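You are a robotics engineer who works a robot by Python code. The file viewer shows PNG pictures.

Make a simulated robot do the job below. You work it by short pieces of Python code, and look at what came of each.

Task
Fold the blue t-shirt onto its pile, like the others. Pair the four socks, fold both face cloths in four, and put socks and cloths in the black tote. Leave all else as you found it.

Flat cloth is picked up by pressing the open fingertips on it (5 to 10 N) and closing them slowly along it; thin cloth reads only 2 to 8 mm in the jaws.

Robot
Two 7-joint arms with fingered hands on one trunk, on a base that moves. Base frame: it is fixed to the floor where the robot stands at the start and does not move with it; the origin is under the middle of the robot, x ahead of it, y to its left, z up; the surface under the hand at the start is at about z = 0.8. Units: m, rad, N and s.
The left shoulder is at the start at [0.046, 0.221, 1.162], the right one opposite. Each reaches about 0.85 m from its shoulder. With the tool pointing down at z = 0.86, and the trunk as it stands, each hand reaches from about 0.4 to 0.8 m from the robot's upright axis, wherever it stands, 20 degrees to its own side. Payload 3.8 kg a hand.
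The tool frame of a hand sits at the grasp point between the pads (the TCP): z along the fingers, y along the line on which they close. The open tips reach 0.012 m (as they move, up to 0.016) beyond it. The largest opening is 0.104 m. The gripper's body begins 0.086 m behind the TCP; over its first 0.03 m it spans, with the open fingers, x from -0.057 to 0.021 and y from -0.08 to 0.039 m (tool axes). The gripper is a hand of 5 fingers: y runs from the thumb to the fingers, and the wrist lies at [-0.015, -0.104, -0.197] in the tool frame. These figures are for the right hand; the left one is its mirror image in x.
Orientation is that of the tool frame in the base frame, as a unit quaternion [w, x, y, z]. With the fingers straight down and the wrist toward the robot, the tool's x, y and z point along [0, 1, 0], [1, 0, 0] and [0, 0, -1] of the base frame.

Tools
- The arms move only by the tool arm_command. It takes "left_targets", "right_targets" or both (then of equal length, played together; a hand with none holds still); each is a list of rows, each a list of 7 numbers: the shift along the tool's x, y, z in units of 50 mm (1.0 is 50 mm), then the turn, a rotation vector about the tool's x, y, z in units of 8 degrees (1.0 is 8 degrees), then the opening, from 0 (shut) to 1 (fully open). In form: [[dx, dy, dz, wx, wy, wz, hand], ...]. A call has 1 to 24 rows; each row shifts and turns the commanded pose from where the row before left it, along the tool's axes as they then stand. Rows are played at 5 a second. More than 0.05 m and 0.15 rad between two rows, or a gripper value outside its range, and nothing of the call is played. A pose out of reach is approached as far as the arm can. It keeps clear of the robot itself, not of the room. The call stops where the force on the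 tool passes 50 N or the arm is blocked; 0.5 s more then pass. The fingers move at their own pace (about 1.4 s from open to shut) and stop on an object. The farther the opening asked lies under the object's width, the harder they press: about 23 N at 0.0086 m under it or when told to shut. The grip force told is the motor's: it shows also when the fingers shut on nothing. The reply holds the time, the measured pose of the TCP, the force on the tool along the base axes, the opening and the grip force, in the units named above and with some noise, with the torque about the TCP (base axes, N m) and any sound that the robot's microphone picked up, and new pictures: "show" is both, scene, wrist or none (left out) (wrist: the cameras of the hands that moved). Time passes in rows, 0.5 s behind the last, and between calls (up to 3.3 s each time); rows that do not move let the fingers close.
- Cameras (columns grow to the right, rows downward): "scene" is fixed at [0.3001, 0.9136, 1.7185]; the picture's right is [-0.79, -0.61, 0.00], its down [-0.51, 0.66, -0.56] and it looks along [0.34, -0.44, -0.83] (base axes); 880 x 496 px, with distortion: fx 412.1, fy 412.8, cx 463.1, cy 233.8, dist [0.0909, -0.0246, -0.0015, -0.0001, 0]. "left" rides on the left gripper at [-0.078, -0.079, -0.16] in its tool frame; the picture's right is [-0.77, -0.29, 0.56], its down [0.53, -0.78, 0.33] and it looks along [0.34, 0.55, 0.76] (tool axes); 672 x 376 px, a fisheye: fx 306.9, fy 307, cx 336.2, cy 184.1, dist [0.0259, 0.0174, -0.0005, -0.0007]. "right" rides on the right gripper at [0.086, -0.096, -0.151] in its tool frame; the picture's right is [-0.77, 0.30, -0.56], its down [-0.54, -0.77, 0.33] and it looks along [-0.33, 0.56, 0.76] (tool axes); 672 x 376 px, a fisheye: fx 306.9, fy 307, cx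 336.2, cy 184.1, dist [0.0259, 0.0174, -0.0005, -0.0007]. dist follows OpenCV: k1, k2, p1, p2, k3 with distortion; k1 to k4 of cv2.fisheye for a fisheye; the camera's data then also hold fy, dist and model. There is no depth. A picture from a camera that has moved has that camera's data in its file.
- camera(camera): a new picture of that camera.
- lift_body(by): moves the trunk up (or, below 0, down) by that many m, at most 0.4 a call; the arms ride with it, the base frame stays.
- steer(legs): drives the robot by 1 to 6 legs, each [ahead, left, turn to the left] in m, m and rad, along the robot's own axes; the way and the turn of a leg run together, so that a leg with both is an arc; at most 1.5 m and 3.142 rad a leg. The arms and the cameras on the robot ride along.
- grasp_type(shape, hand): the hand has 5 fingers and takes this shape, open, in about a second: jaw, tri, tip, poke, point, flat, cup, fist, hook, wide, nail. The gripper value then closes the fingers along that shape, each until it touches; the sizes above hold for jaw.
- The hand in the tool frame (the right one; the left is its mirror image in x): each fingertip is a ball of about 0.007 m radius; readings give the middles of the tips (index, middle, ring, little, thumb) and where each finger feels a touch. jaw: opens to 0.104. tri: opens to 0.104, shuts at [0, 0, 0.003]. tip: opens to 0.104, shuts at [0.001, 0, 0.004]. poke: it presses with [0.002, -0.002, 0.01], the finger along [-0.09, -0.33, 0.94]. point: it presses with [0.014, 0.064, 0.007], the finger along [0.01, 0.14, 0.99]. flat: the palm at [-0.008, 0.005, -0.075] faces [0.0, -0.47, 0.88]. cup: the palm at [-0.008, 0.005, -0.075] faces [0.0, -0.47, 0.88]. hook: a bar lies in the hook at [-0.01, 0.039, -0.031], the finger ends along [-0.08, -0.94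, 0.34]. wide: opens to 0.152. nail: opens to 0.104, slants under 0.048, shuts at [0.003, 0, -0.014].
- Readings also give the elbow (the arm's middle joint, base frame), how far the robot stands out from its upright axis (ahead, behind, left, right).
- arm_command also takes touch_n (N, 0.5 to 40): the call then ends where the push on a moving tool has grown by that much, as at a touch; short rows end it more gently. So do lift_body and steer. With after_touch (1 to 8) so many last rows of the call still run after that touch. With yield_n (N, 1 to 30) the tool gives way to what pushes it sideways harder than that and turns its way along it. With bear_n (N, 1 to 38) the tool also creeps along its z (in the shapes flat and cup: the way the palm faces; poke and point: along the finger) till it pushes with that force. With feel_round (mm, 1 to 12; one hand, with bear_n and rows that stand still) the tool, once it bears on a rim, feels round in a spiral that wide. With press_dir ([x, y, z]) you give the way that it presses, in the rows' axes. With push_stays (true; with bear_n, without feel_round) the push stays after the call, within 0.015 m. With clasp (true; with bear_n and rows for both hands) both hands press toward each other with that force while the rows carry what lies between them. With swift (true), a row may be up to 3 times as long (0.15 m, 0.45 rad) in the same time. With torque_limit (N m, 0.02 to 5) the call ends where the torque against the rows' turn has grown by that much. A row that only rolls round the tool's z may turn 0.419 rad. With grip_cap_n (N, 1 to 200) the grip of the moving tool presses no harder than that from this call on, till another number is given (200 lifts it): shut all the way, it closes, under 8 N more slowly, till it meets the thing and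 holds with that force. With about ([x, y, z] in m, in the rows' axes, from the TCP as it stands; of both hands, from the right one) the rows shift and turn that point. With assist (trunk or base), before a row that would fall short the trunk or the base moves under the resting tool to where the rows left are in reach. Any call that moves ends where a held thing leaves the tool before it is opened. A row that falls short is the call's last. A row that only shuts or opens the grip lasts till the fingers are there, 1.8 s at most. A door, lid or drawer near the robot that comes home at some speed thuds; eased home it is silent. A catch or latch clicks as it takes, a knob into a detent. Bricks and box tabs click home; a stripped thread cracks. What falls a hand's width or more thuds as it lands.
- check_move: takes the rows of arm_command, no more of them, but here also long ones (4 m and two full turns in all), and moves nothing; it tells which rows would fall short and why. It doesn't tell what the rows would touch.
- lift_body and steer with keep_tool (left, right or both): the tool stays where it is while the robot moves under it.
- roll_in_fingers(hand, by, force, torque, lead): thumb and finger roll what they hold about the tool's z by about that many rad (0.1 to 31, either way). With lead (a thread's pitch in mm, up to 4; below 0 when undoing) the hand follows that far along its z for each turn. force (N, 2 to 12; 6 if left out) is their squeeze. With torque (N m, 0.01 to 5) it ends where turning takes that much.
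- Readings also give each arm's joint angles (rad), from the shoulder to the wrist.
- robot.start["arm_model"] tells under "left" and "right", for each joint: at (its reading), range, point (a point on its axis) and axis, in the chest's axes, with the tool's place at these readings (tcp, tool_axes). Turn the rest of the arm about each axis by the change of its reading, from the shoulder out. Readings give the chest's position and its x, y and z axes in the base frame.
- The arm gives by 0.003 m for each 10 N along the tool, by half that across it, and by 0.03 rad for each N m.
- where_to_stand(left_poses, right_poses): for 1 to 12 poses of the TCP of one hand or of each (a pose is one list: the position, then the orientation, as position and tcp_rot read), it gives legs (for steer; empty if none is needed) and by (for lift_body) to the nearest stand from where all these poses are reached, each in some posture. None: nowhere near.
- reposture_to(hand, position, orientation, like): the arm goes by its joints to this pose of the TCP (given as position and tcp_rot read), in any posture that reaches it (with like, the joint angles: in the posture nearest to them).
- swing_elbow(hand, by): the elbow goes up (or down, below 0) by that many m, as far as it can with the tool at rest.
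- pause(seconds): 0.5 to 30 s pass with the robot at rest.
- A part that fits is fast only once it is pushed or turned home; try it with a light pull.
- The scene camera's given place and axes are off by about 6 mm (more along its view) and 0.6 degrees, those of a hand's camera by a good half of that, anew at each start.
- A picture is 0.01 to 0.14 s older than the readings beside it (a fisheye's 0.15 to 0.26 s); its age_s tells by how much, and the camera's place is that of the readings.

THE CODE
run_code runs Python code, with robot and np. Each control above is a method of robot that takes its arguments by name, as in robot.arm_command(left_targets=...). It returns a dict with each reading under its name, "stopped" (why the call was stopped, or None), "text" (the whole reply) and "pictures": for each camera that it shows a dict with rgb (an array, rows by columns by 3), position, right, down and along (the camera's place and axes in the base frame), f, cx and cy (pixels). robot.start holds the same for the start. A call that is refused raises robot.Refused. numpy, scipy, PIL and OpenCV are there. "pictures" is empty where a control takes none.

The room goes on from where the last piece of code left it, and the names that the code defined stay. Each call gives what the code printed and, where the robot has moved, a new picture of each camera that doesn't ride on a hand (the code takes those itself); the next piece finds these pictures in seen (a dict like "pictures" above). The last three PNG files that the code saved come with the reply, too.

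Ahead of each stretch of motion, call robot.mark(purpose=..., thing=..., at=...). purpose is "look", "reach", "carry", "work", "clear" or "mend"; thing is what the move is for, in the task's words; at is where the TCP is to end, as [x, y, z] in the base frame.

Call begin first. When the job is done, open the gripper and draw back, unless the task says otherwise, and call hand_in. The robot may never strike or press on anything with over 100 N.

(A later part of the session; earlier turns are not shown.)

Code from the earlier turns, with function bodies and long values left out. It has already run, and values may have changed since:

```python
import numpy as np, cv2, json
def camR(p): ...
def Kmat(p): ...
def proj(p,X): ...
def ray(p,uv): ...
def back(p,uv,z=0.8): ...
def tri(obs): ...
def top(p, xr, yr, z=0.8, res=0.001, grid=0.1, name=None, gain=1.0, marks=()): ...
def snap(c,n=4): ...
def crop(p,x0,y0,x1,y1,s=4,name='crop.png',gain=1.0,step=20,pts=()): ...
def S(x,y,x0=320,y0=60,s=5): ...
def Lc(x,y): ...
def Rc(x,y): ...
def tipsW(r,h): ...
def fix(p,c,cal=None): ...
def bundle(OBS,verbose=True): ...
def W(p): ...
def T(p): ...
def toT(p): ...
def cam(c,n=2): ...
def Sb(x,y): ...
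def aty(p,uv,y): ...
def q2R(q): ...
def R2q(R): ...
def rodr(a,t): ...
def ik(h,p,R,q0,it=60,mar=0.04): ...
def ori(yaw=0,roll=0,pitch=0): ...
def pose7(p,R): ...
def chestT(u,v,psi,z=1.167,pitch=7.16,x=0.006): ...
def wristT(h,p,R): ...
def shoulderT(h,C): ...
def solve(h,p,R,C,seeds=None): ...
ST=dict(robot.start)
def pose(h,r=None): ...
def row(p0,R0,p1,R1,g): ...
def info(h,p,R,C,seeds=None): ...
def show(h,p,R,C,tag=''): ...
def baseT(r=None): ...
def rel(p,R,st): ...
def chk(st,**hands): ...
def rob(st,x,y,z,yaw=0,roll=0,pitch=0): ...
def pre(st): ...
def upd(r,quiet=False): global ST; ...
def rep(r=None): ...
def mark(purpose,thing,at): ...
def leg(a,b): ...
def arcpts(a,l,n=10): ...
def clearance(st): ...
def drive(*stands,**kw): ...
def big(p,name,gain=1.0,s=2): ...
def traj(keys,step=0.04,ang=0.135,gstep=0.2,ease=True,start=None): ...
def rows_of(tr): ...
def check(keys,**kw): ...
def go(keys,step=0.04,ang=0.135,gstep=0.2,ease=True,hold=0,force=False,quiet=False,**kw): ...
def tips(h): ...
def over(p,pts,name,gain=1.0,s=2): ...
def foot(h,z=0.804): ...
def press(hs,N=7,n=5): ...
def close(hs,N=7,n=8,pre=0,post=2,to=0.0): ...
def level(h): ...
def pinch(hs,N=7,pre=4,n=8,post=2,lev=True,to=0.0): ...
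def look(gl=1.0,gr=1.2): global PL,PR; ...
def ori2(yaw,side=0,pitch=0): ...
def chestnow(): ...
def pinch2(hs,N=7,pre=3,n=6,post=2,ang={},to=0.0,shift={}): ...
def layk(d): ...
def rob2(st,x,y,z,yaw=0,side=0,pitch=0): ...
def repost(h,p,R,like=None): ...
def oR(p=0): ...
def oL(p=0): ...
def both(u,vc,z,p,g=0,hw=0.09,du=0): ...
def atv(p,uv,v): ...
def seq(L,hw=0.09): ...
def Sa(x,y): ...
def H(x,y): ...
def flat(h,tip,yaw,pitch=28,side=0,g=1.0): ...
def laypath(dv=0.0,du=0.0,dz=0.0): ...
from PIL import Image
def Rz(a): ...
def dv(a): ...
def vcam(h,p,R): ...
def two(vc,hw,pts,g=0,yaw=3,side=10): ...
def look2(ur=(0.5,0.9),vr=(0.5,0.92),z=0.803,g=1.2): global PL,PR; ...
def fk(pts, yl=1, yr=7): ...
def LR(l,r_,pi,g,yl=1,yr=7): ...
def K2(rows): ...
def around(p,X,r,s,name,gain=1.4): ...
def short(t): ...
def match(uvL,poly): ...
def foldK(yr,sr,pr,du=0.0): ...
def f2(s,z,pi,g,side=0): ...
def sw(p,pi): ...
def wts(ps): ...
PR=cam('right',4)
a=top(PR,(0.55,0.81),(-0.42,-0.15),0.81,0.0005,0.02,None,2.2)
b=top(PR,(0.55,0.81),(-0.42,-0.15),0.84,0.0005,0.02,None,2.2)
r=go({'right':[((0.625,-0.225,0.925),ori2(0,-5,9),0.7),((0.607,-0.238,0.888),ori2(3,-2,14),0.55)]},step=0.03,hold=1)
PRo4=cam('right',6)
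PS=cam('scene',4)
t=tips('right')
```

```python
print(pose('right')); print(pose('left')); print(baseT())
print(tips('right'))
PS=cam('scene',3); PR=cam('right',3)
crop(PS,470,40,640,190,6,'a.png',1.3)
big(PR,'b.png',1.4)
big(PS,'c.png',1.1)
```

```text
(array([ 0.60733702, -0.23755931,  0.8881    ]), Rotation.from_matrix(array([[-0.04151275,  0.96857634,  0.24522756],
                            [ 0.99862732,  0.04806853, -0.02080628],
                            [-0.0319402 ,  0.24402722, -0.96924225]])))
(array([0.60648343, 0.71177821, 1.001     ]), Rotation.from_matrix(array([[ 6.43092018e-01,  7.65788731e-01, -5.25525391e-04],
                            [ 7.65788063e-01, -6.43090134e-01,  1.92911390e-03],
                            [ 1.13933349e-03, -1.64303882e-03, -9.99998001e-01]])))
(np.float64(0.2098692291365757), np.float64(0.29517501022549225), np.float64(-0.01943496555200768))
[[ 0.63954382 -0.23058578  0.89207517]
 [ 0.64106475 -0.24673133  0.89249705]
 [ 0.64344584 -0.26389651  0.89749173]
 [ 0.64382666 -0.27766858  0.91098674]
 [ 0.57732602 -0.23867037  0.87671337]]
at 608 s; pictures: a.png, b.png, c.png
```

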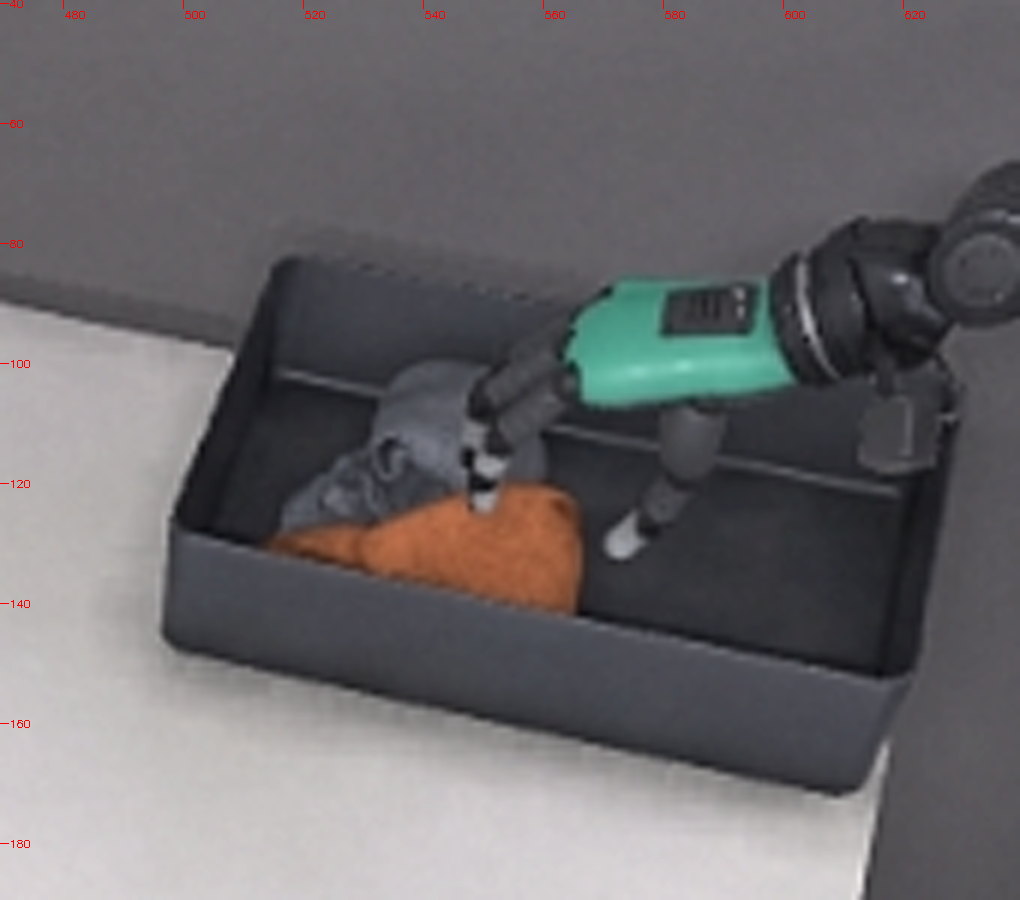

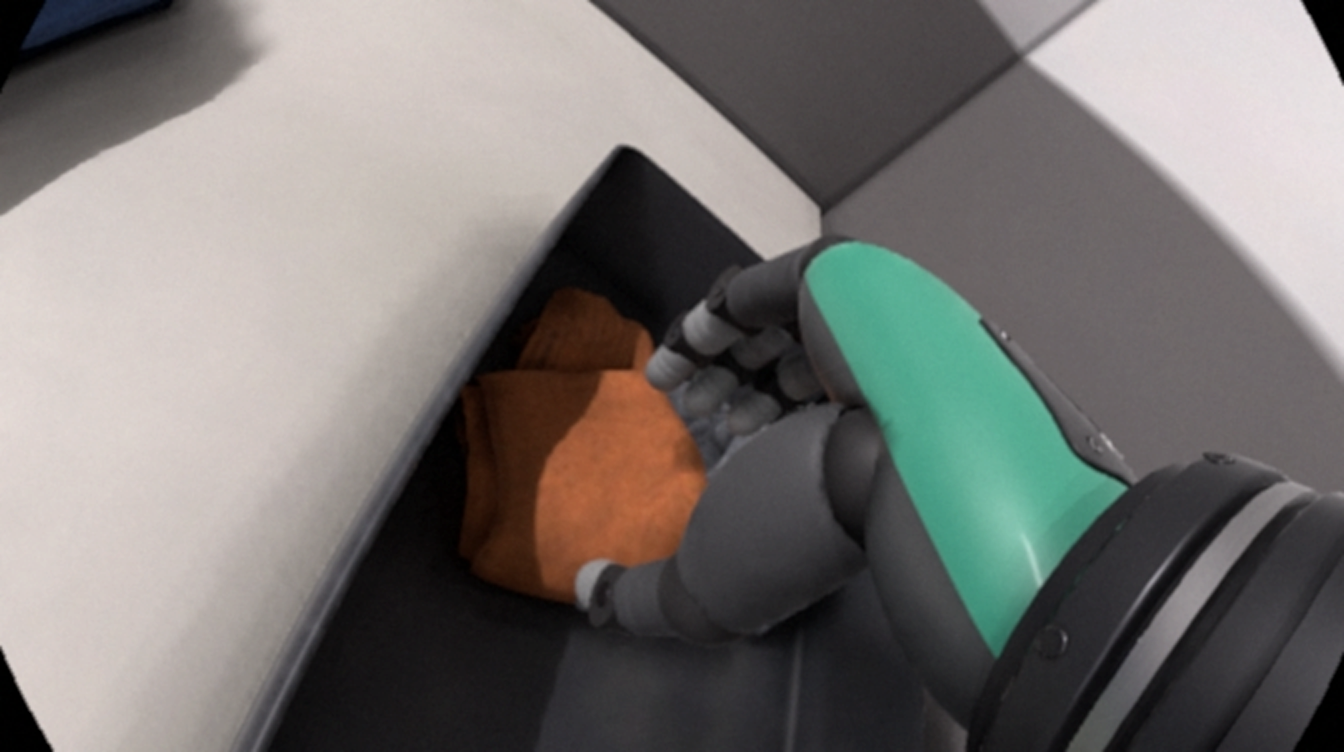

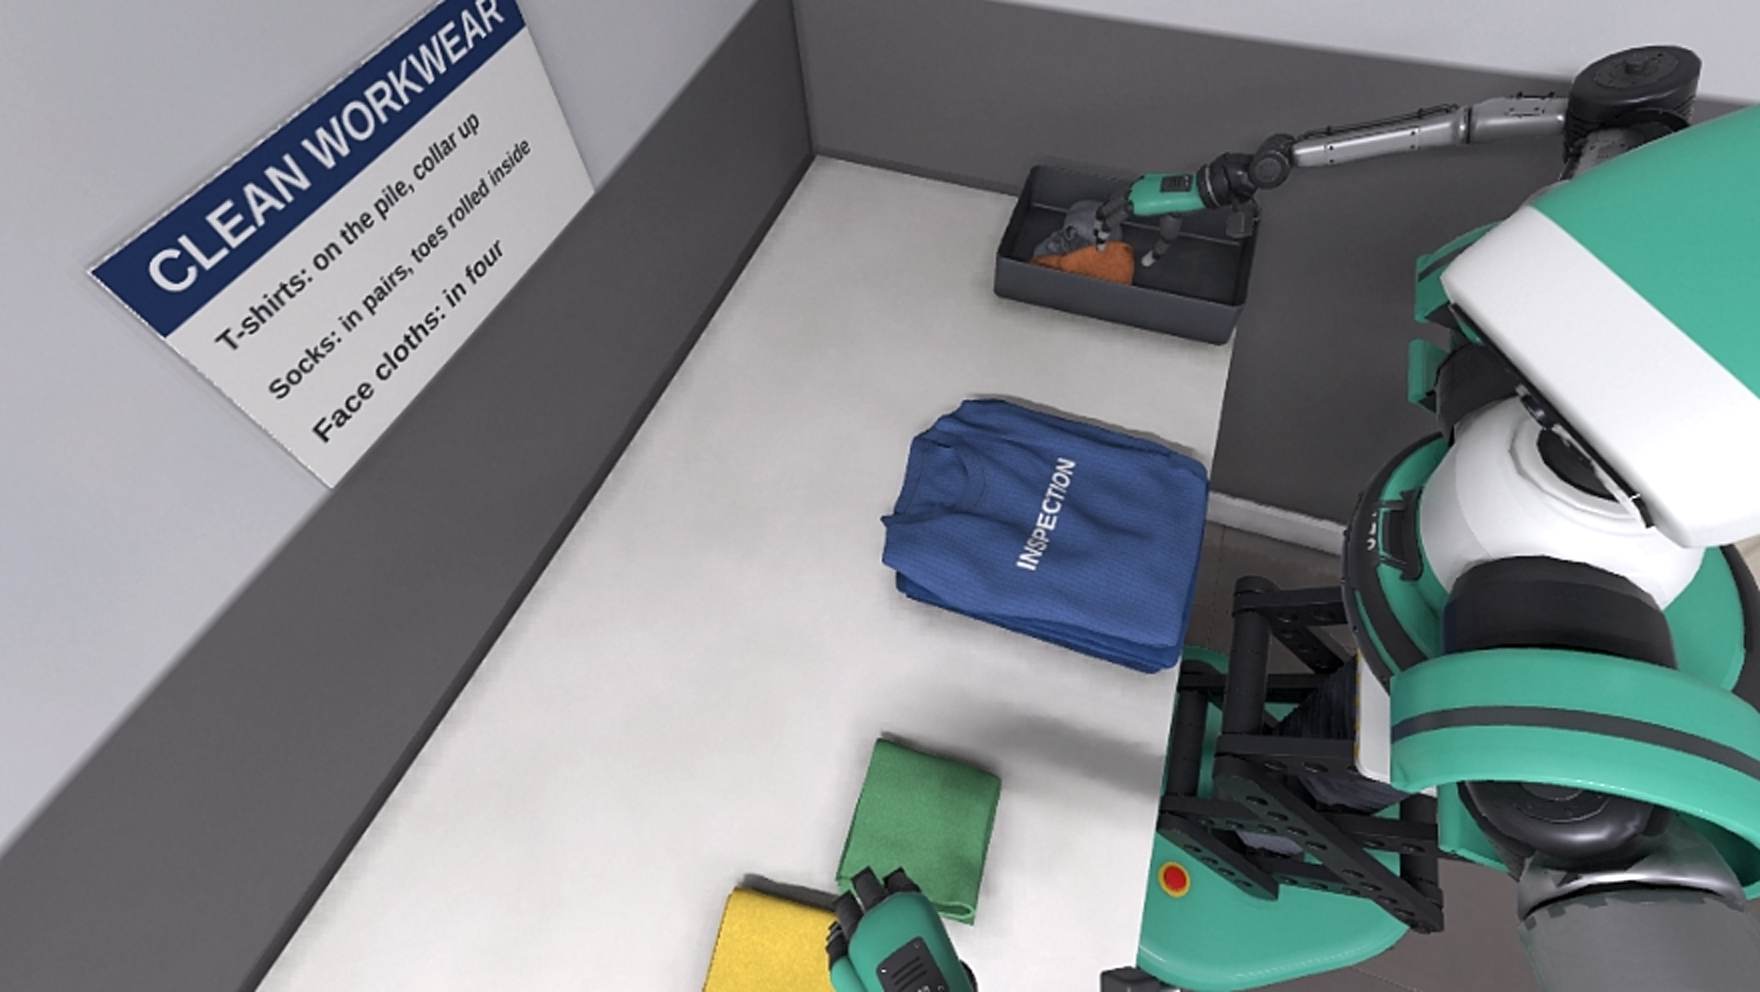

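```python
top(PR,(0.5,0.82),(-0.40,-0.14),0.83,0.0004,0.02,'a.png',1.8)
crop(PR,200,120,400,330,5,'b.png',2.0)
Rg=ori2(3,-2,14)
k={'right':[(np.array([0.603,-0.238,0.824]),Rg,0.55),(np.array([0.62,-0.236,0.85]),ori2(3,-2,8),0.1),(np.array([0.66,-0.232,0.872]),ori2(3,-2,-5),0.1),(np.array([0.70,-0.228,0.865]),ori2(3,-2,-25),0.1),(np.array([0.70,-0.228,0.93]),ori2(3,-2,-15),0.4)]}
print(check(k))
print(ST.keys())
print({k:v for k,v in ST.items() if k not in('text','pictures')})
```

```text
(11, 'every row is in reach')
dict_keys(['stopped', 'text', 'time_s', 'left_position', 'left_tcp_rot', 'left_force', 'left_moment', 'left_width', 'left_grip_force', 'left_shape', 'left_fingertips', 'left_joint angles', 'left_elbow', 'right_position', 'right_tcp_rot', 'right_force', 'right_moment', 'right_width', 'right_grip_force', 'right_shape', 'right_fingertips', 'right_joint angles', 'right_elbow', 'trunk travel left (down, up)', 'robot x, y, heading', 'stands out', 'chest position', 'chest axes', 'pictures', 'arm_model', 'cut short', "left joints allow a turn about the tool's z of", "right joints allow a turn about the tool's z of", 'left_mean force', 'right_mean force', 'left_touch', 'right_touch', 'the right forearm leant on something, up to 14 N', 'stops so far', 'stopped in row 16 (right hand)', 'stopped in row 3 (right hand)'])
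{'stopped': None, 'time_s': 608.0, 'left_position': [0.3341, 0.8734, 1.001], 'left_tcp_rot': [-0.001, 0.822, 0.57, 0.0], 'left_force': [-0.8, 0.0, 0.2], 'left_moment': [0.02, -0.1, 0.03], 'left_width': 0.0706, 'left_grip_force': 0.1, 'left_shape': 'jaw', 'left_fingertips': [[-0.0065, 0.0423, 0.0045], [0.0116, 0.0427, 0.0041], [0.0277, 0.044, -0.0006], [0.0428, 0.0465, -0.0134], [0.0002, -0.0441, 0.0036]], 'left_joint angles': [1.035, 1.901, -0.944, 1.962, 2.162, -0.969, -0.724], 'left_elbow': [-0.0711, 0.8233, 1.22], 'right_position': [0.6518, -0.0212, 0.8881], 'right_tcp_rot': [0.082, 0.554, 0.823, 0.093], 'right_force': [-0.2, 0.0, 0.1], 'right_moment': [0.02, 0.0, -0.01], 'right_width': 0.0522, 'right_grip_force': 0.1, 'right_shape': 'jaw', 'right_fingertips': [[0.0055, 0.0325, 0.0039], [-0.0107, 0.0333, 0.0042], [-0.0281, 0.036, 0.0003], [-0.0423, 0.039, -0.0124], [0.0005, -0.0319, 0.0037]], 'right_joint angles': [1.318, 2.0, -1.644, 1.939, 1.838, -0.243, -0.354], 'right_elbow': [0.224, -0.1379, 1.1959], 'trunk travel left (down, up)': [-0.24, 0.217], 'robot x, y, heading': [0.0993, 0.3483, 0.34], 'stands out': [0.47, 0.38, 0.57, 0.59], 'chest position': [0.1036, 0.3492, 1.1672], 'chest axes': [[0.9354, 0.3311, -0.1241], [-0.3337, 0.9427, -0.0001], [0.117, 0.0415, 0.9923]], 'arm_model': {'left': {'at': [-0.19932, 0.69028, 1.05313, 2.34834, 1.16763, -1.80886, -0.03508], 'range': [[-1.15192, 2.96706], [-0.40143, 2.56563], [-2.56563, 2.56563], [0.03491, 2.51327], [-2.86234, 2.86234], [-2.00713, 2.00713], [-3.00197, 3.00197]], 'point': [[0.0397, 0.1519, 0.0003], [0.0397, 0.221, 0.0003], [0.0264, 0.2768, -0.066], [0.0128, 0.4267, -0.2073], [0.0776, 0.4573, -0.1251], [0.1959, 0.4642, 0.0638], [0.2343, 0.4644, 0.0244]], 'axis': [[0.0, -1.0, -0.0001], [0.9802, 0.0, -0.1979],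 [0.1526, -0.6368, 0.7558], [0.7895, -0.3815, -0.4808], [-0.5307, -0.0308, -0.847], [0.0261, -0.9995, 0.0199], [-0.6981, -0.004, 0.716]], 'slides': [False, False, False, False, False, False, False], 'tcp': [0.3245, 0.4501, -0.1187], 'tool_axes': [[-0.001, 1.0, 0.0045], [0.992, 0.0005, 0.1266], [0.1266, 0.0046, -0.9919]]}, 'right': {'at': [1.50116, 0.24906, -1.25367, 1.45072, 0.76114, -1.52088, 1.09397], 'range': [[-1.15192, 2.96706], [-0.40143, 2.56563], [-2.56563, 2.56563], [0.03491, 2.51327], [-2.86234, 2.86234], [-2.00713, 2.00713], [-3.00197, 3.00197]], 'point': [[0.0397, -0.1522, 0.0002], [0.0397, -0.2212, 0.0002], [0.1244, -0.2428, -0.0057], [0.3296, -0.2659, -0.0107], [0.3959, -0.1836, 0.0162], [0.4782, 0.0137, 0.0797], [0.5166, 0.0135, 0.0403]], 'axis': [[0.0, -1.0, -0.0001], [-0.0694, 0.0001, -0.9976], [0.9668, -0.2464, -0.0673], [-0.0107, -0.3023, 0.9531], [0.3691, 0.8847, 0.2847], [0.6332, -0.4637, 0.6198], [0.6979, -0.0042, -0.7162]], 'slides': [False, False, False, False, False, False, False], 'tcp': [0.6068, 0.028, -0.1028], 'tool_axes': [[0.0068, 1.0, 0.0007], [0.992, -0.0068, 0.1264], [0.1264, -0.0001, -0.992]]}}, 'cut short': 'leg 1', "left joints allow a turn about the tool's z of": [1.396, -3.491], "right joints allow a turn about the tool's z of": [0.0, 0.0], 'left_mean force': [-0.63, 0.22, 0.31], 'right_mean force': [0.02, -0.21, -0.58], 'left_touch': [[-0.0097, 0.0382, 0.0108], [0.008, 0.0344, 0.0117], None, None, None], 'right_touch': [None, None, None, None, [0.0045, -0.038, 0.0121]], 'the right forearm leant on something, up to 14 N': '', 'stops so far': 1, 'stopped in row 16 (right hand)': 'the arm was blocked (forearm on something outside); the commanded pose is now the measured one', 'stopped in row 3 (right hand)': 'the held thing left the tool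; the commanded pose is now the measured one'}
at 608 s; pictures: scene, a.png, b.png
```

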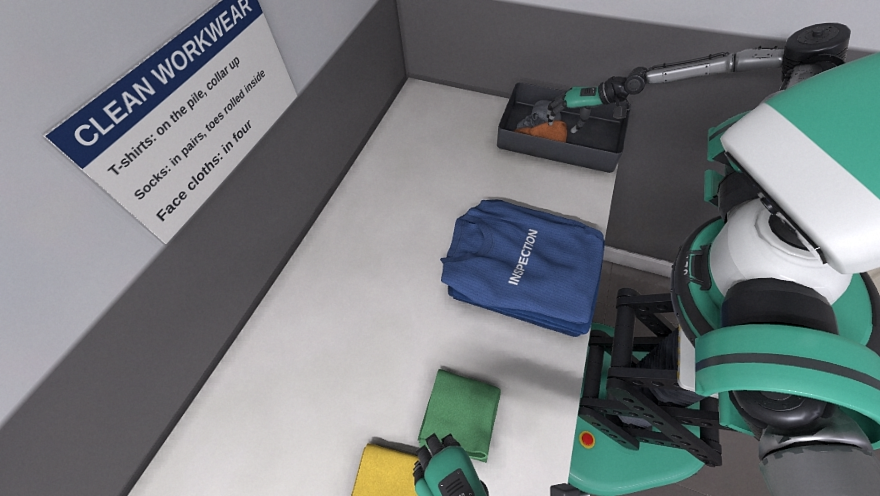

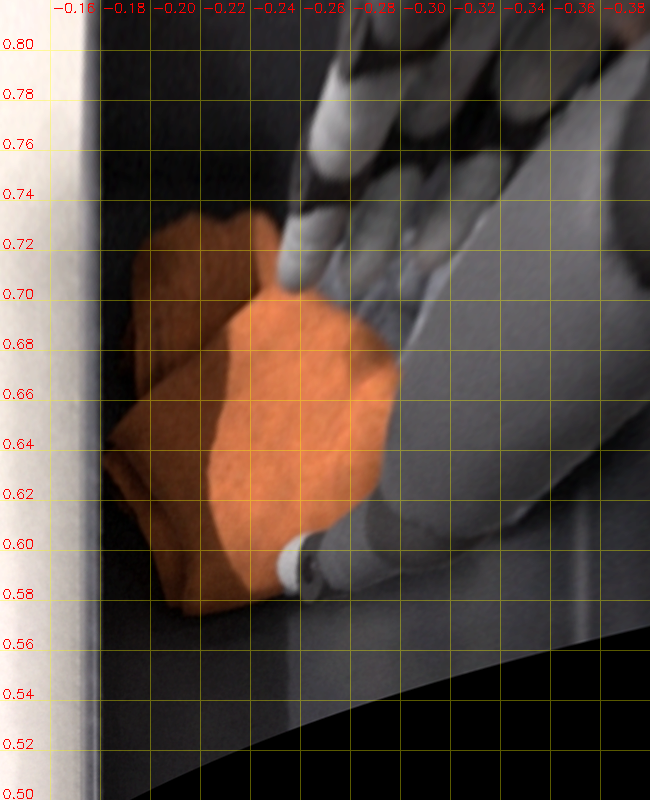

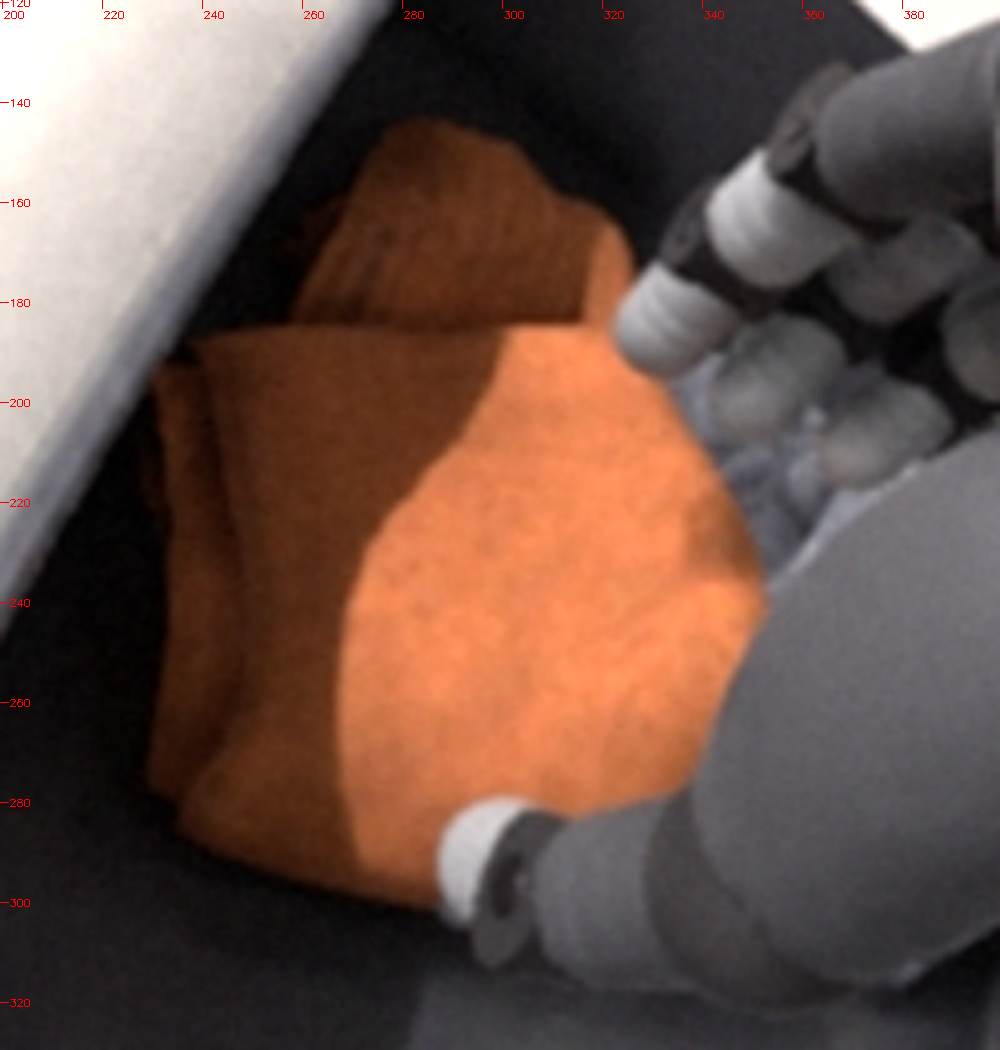

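```python
mark('reach','orange socks',(0.598,-0.236,0.824))
r=go({'right':[(np.array([0.598,-0.237,0.865]),ori2(3,-2,14),0.55),(np.array([0.597,-0.236,0.830]),ori2(3,-2,14),0.55)]},step=0.025)
print(tips('right'))
PR=cam('right',2); big(PR,'b.png',1.5)
```

```text
right joints allow a turn about the tool's z of : [0.0, -2.967]
   stops so far : 1
L [0.6063 0.7118 1.0011] yaw -40 z [-0.  0. -1.] w 0.0706 g 0.0 F [-0.9  0.3  0.6] elb [0.21 0.8  1.22]
R [ 0.5961 -0.2367  0.8298] yaw 3 z [ 0.25 -0.03 -0.97] w 0.0573 g 0.0 F [ 0.2 -0.2  0.4] elb [ 0.18 -0.21  1.18]
base [ 0.21   0.295 -0.019] chest z 1.1672 t 609.2
[[ 0.62991492 -0.2290033   0.83399133]
 [ 0.63281475 -0.24597946  0.83467768]
 [ 0.63220537 -0.26295263  0.83942426]
 [ 0.63258897 -0.27663862  0.85300648]
 [ 0.56190958 -0.23937569  0.81837315]]
at 609 s; pictures: scene, b.png
```

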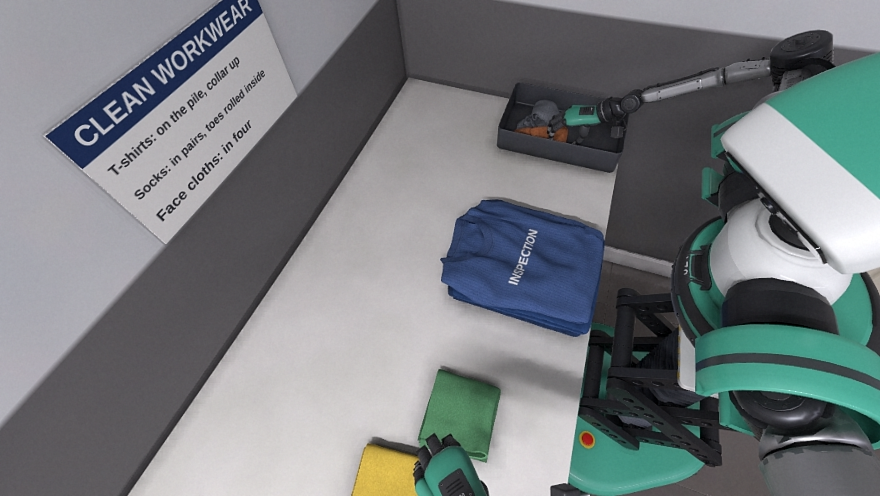

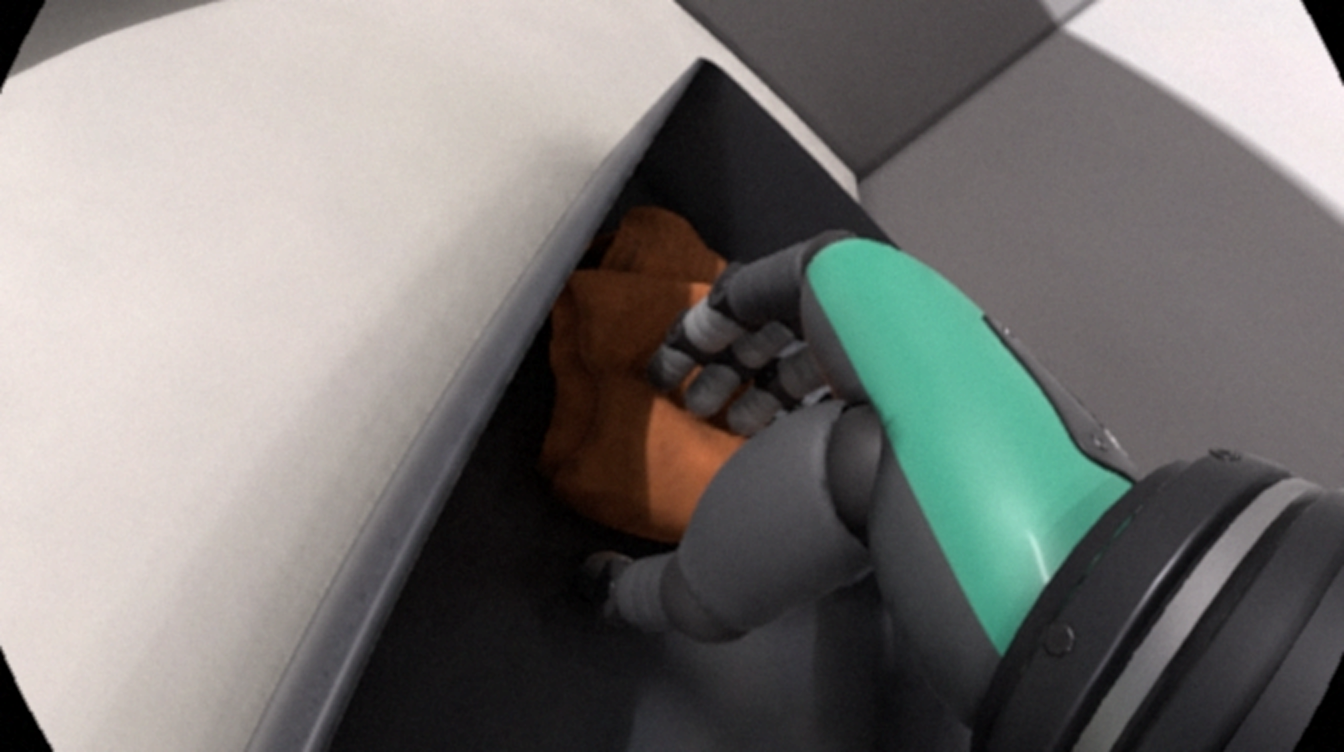

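```python
mark('work','orange socks',(0.60,-0.236,0.82))
r=pinch2(['right'],N=3,pre=3,n=7,post=3,shift={'right':[0.006,0,0]})
print(tips('right'), ST['right_touch'])
PR=cam('right',2); big(PR,'b.png',1.6)
PS=cam('scene',3); crop(PS,470,40,640,190,6,'a.png',1.3)
```

```text
left_mean force : [-0.83, -0.15, 0.3]
   right_mean force : [0.88, 0.12, 4.36]
   right joints allow a turn about the tool's z of : [0.0, 0.0]
   stops so far : 1
L [0.6062 0.712  1.001 ] yaw -40 z [-0.  0. -1.] w 0.0706 g 0.0 F [-0.9  0.1  0.4] elb [0.21 0.8  1.22]
R [ 0.6046 -0.2371  0.8293] yaw 3 z [ 0.25 -0.03 -0.97] w 0.0085 g 23.5 F [ 0.6 -0.7  4.3] elb [ 0.18 -0.21  1.18]
base [ 0.21   0.295 -0.019] chest z 1.1672 t 613.7
[[ 0.61637433 -0.23086104  0.82772484]
 [ 0.61610952 -0.24769437  0.82796742]
 [ 0.61269001 -0.26521952  0.83175108]
 [ 0.60922071 -0.27939082  0.84379302]
 [ 0.59158419 -0.23815534  0.82355326]] [None, None, None, None, [0.0045, -0.038, 0.0121]]
at 614 s; pictures: scene, b.png, a.png
```

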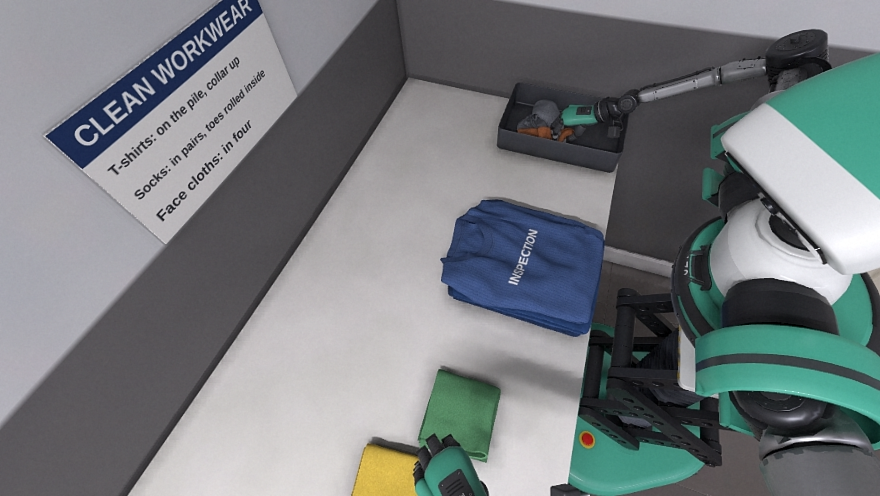

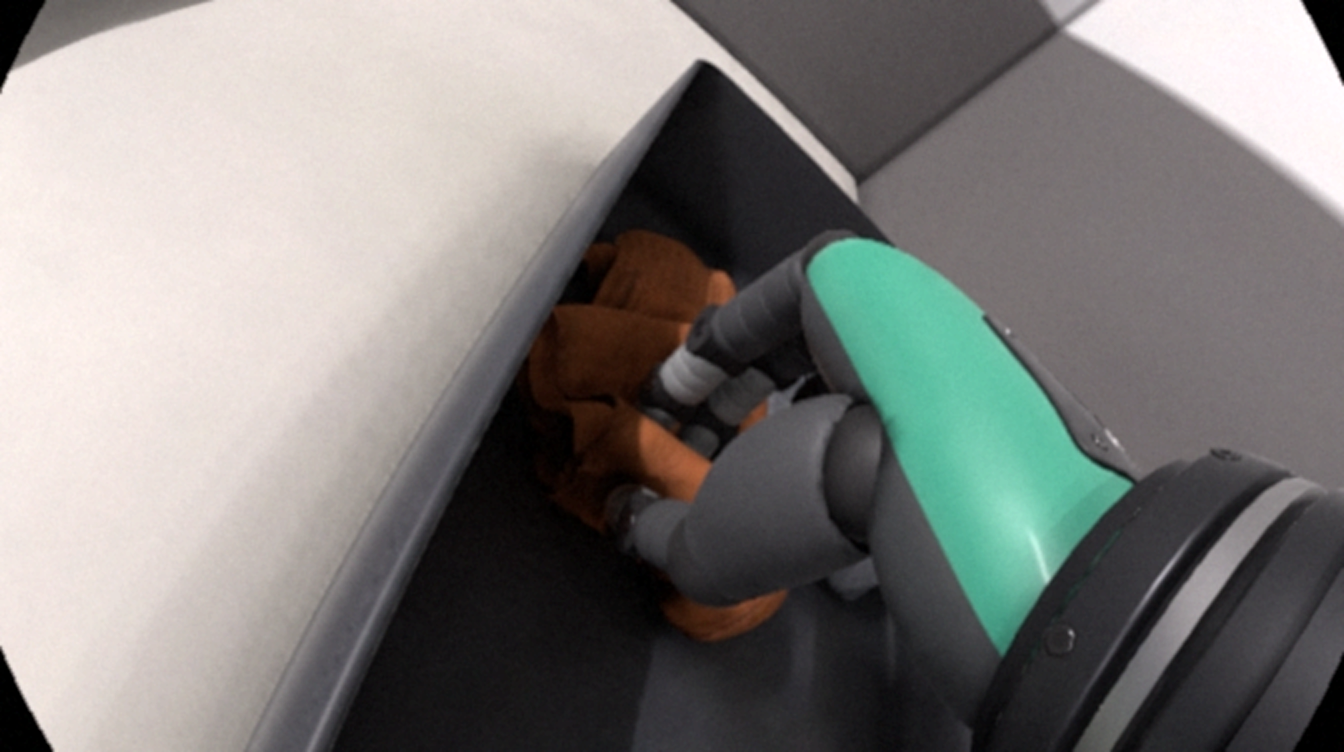

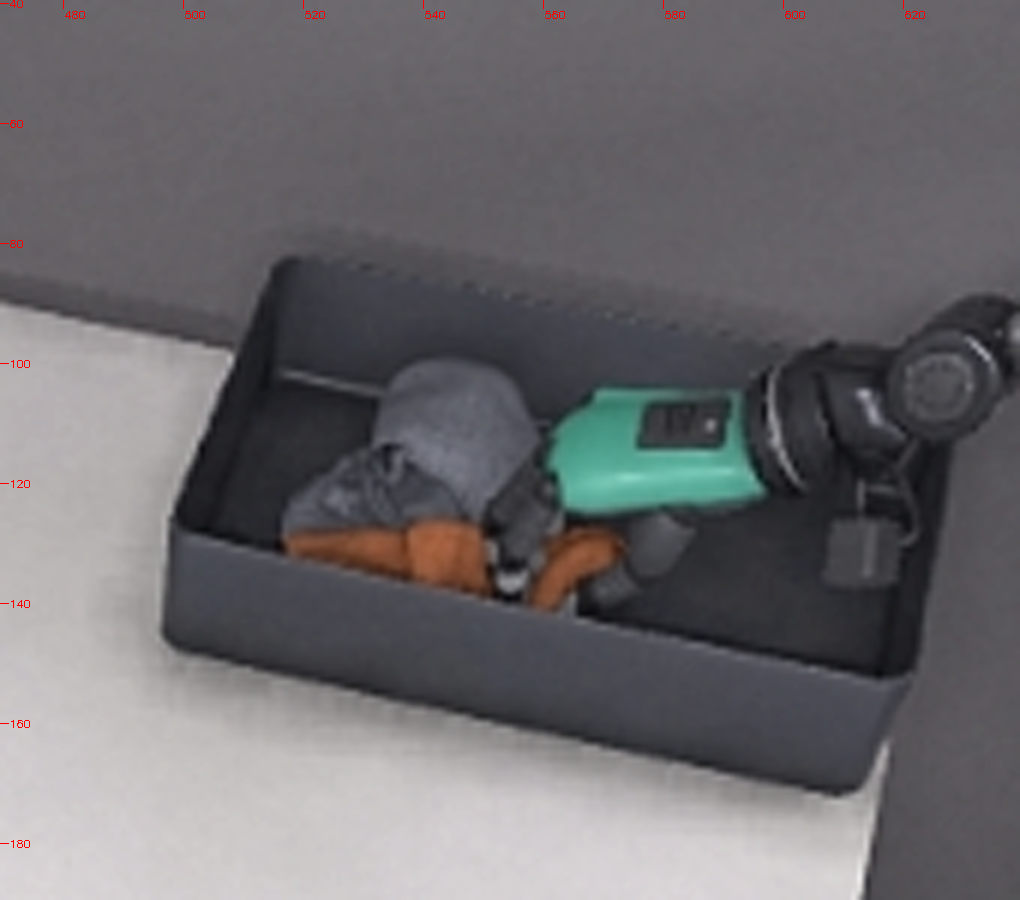

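```python
mark('work','orange socks',(0.70,-0.232,0.872))
r=go({'right':[(np.array([0.618,-0.237,0.862]),ori2(3,-2,8),0.0),(np.array([0.655,-0.235,0.882]),ori2(3,-2,-6),0.0),(np.array([0.695,-0.233,0.876]),ori2(3,-2,-20),0.0)]},step=0.018)
PR=cam('right',2); big(PR,'b.png',1.6)
PS=cam('scene',3); crop(PS,470,40,640,190,6,'a.png',1.3)
```

```text
right joints allow a turn about the tool's z of : [2.269, -0.873]
   stops so far : 1
L [0.6065 0.7117 1.0012] yaw -40 z [-0.  0. -1.] w 0.0706 g 0.0 F [-0.4  0.7  0.4] elb [0.21 0.8  1.22]
R [ 0.6941 -0.2331  0.8722] yaw 3 z [-0.35 -0.05 -0.94] w 0.0000 g 23.1 F [-0.3  0.1  0.5] elb [ 0.34 -0.21  1.13]
base [ 0.21   0.295 -0.019] chest z 1.1672 t 616.1
at 616 s; pictures: scene, b.png, a.png
```

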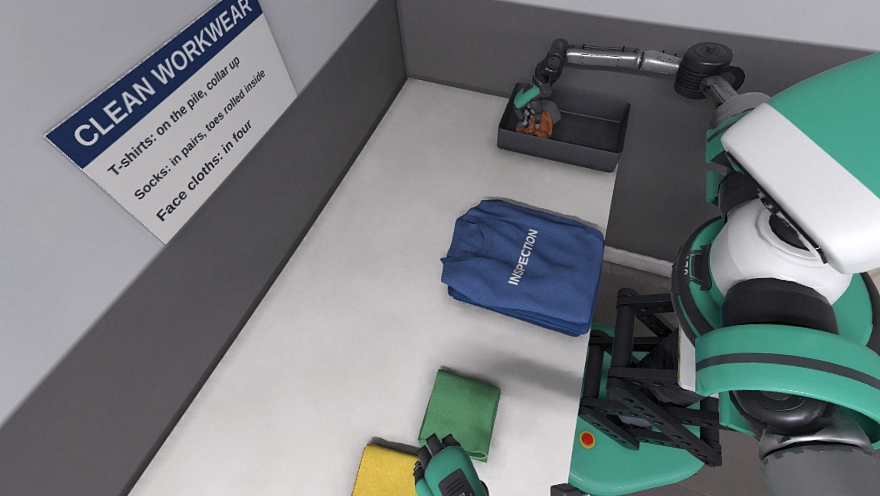

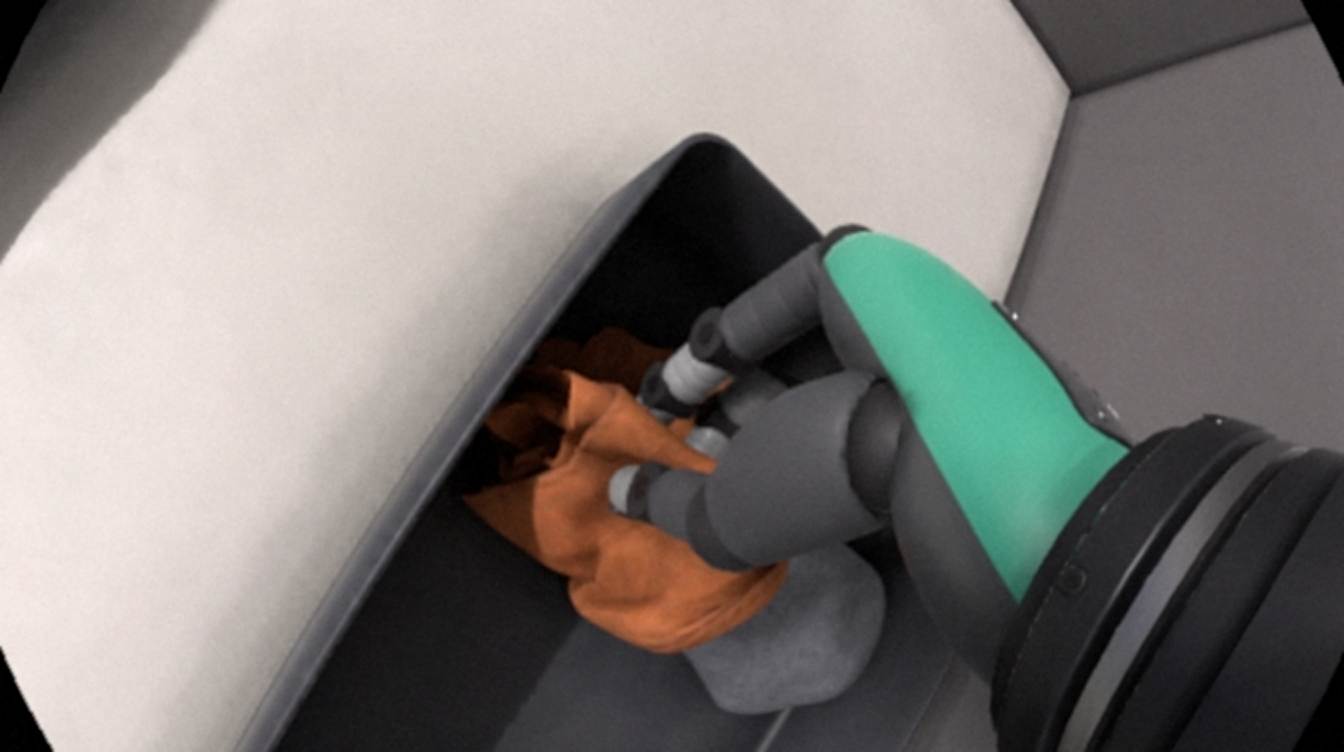

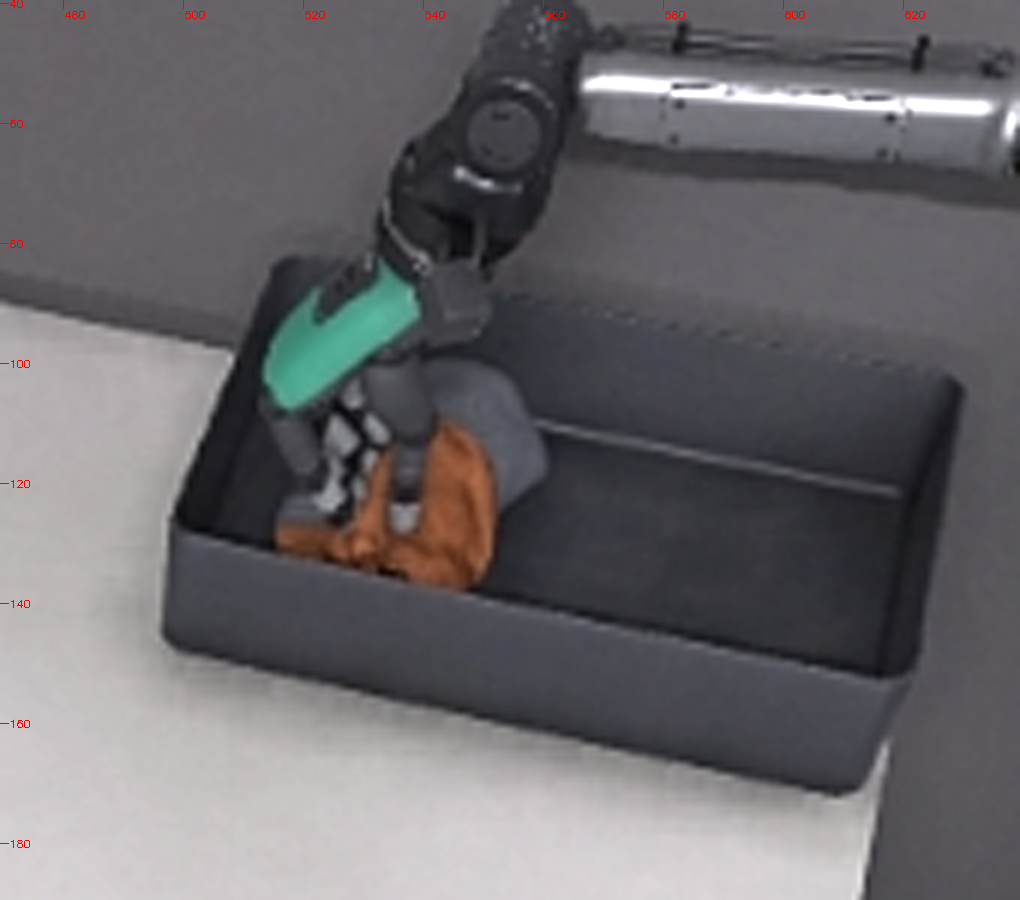

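```python
mark('work','orange socks',(0.722,-0.228,0.85))
r=go({'right':[(np.array([0.712,-0.230,0.866]),ori2(3,-2,-25),0.0),(np.array([0.722,-0.228,0.850]),ori2(3,-2,-29),0.0)]},step=0.012)
print(tips('right'))
PR=cam('right',2); big(PR,'b.png',1.6)
PS=cam('scene',3); crop(PS,470,40,640,190,6,'a.png',1.3)
top(PR,(0.55,0.82),(-0.40,-0.14),0.84,0.0004,0.02,'c.png',1.8)
```

```text
right_touch : [None, [-0.011, 0.0407, -0.0562], None, None, None]
   right joints allow a turn about the tool's z of : [1.745, -0.524]
   stops so far : 1
L [0.6061 0.7117 1.0012] yaw -40 z [-0.  0. -1.] w 0.0706 g 0.0 F [-1.   0.7  0.1] elb [0.21 0.8  1.22]
R [ 0.722  -0.2275  0.8513] yaw 3 z [-0.48 -0.06 -0.88] w 0.0000 g 22.6 F [-1.8 -0.4  2.9] elb [ 0.41 -0.17  1.11]
base [ 0.21   0.295 -0.019] chest z 1.1672 t 617.8
[[ 0.72631976 -0.22111311  0.84196149]
 [ 0.72380209 -0.23795389  0.84501917]
 [ 0.72266109 -0.25450367  0.85392664]
 [ 0.73294363 -0.26851752  0.86245725]
 [ 0.70746294 -0.22378799  0.85497706]]
at 618 s; pictures: scene, b.png, a.png, c.png
```

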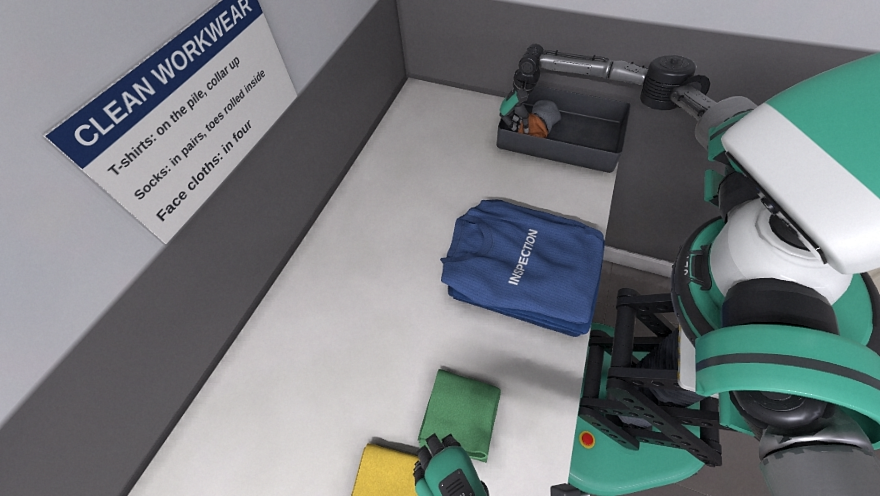

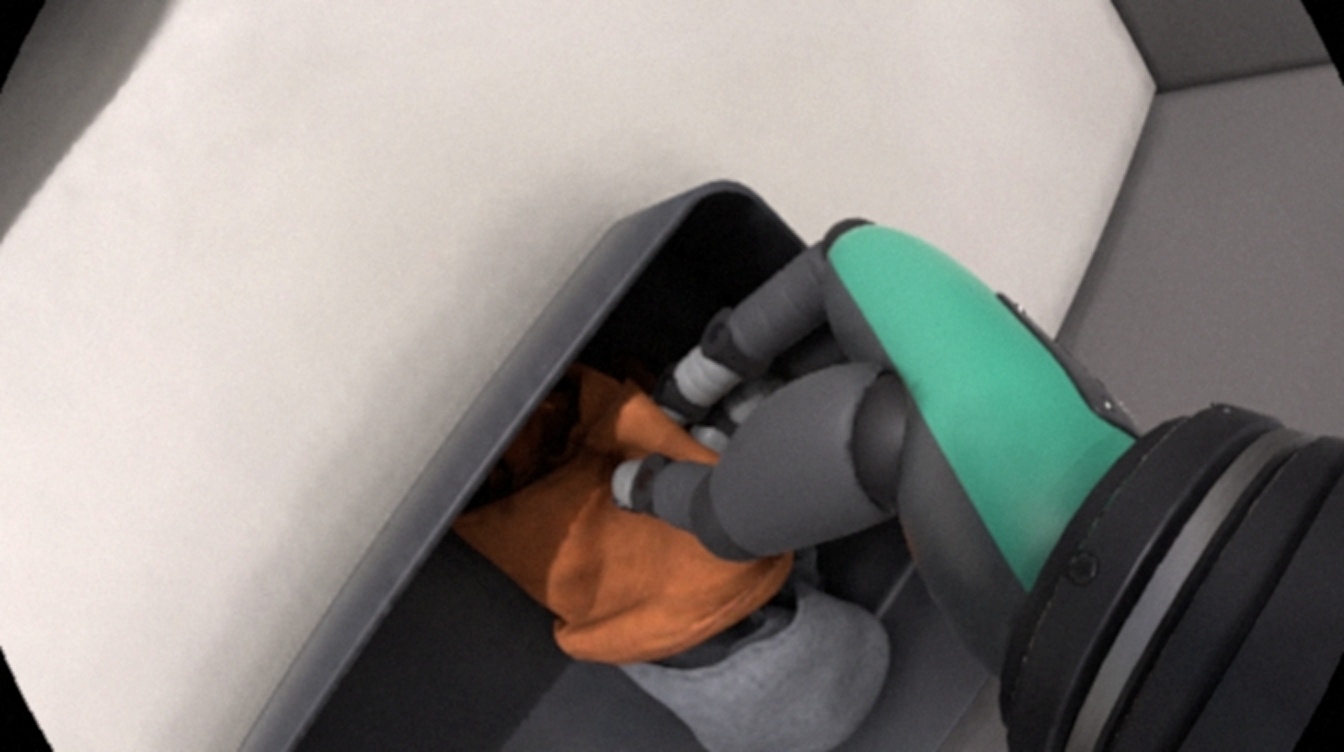

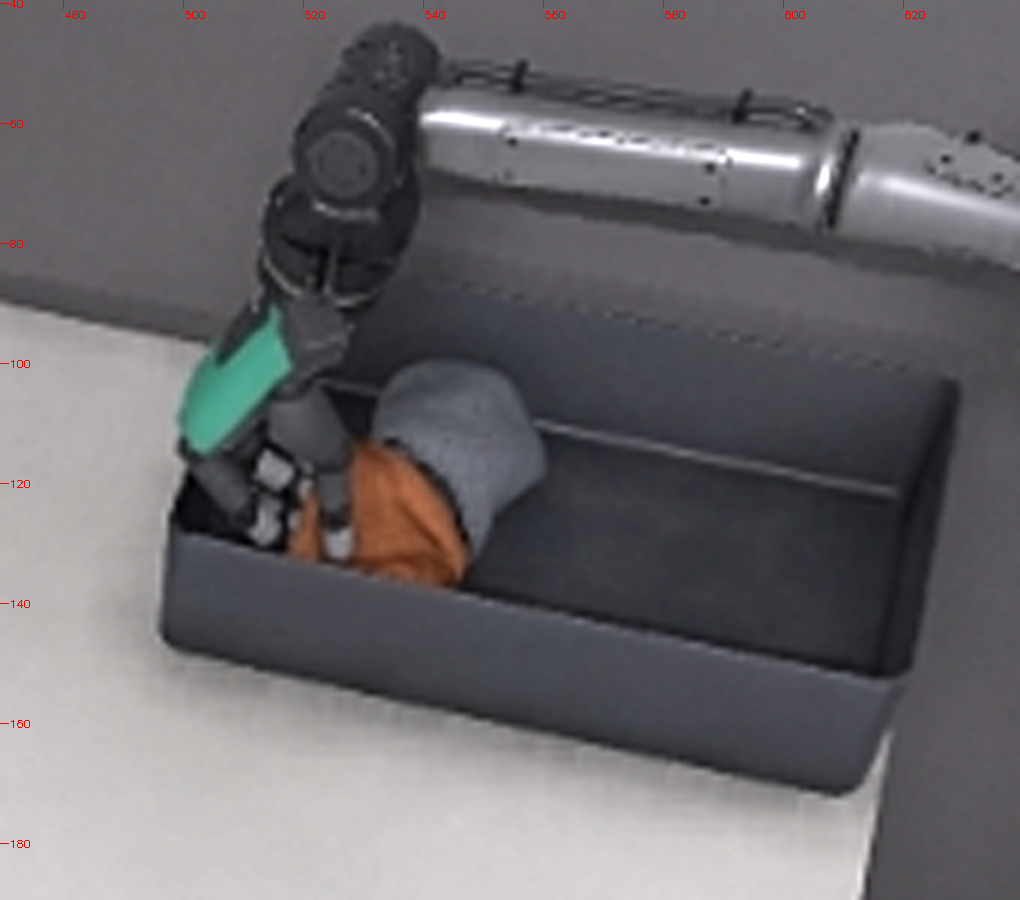

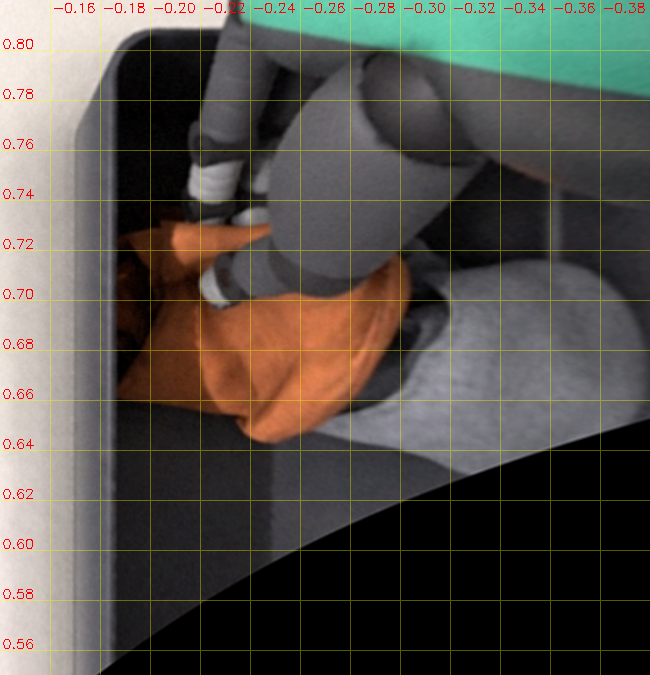

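```python
mark('clear','orange socks',(0.68,-0.225,0.97))
r=go({'right':[(np.array([0.717,-0.228,0.856]),ori2(3,-2,-27),0.15),(np.array([0.714,-0.228,0.863]),ori2(3,-2,-25),0.30),(np.array([0.714,-0.228,0.885]),ori2(3,-2,-22),0.38),(np.array([0.70,-0.226,0.93]),ori2(6,-2,-12),0.5),(np.array([0.67,-0.215,0.97]),ori2(12,0,0),0.6)]},step=0.02,gstep=0.1)
PR=cam('right',2); big(PR,'b.png',1.6)
PS=cam('scene',3); crop(PS,470,40,640,190,6,'a.png',1.3)
top(PR,(0.55,0.82),(-0.42,-0.14),0.84,0.0004,0.02,'c.png',1.8)
```

```text
right joints allow a turn about the tool's z of : [3.316, -1.745]
   stops so far : 1
L [0.6064 0.7117 1.001 ] yaw -40 z [-0.  0. -1.] w 0.0706 g 0.0 F [-0.9  0.2  0.4] elb [0.21 0.8  1.22]
R [ 0.671  -0.215   0.9688] yaw 12 z [ 0. -0. -1.] w 0.0618 g 0.2 F [-0.1 -0.3 -0.1] elb [ 0.24 -0.22  1.18]
base [ 0.21   0.295 -0.019] chest z 1.1672 t 620.5
at 621 s; pictures: scene, b.png, a.png, c.png
```

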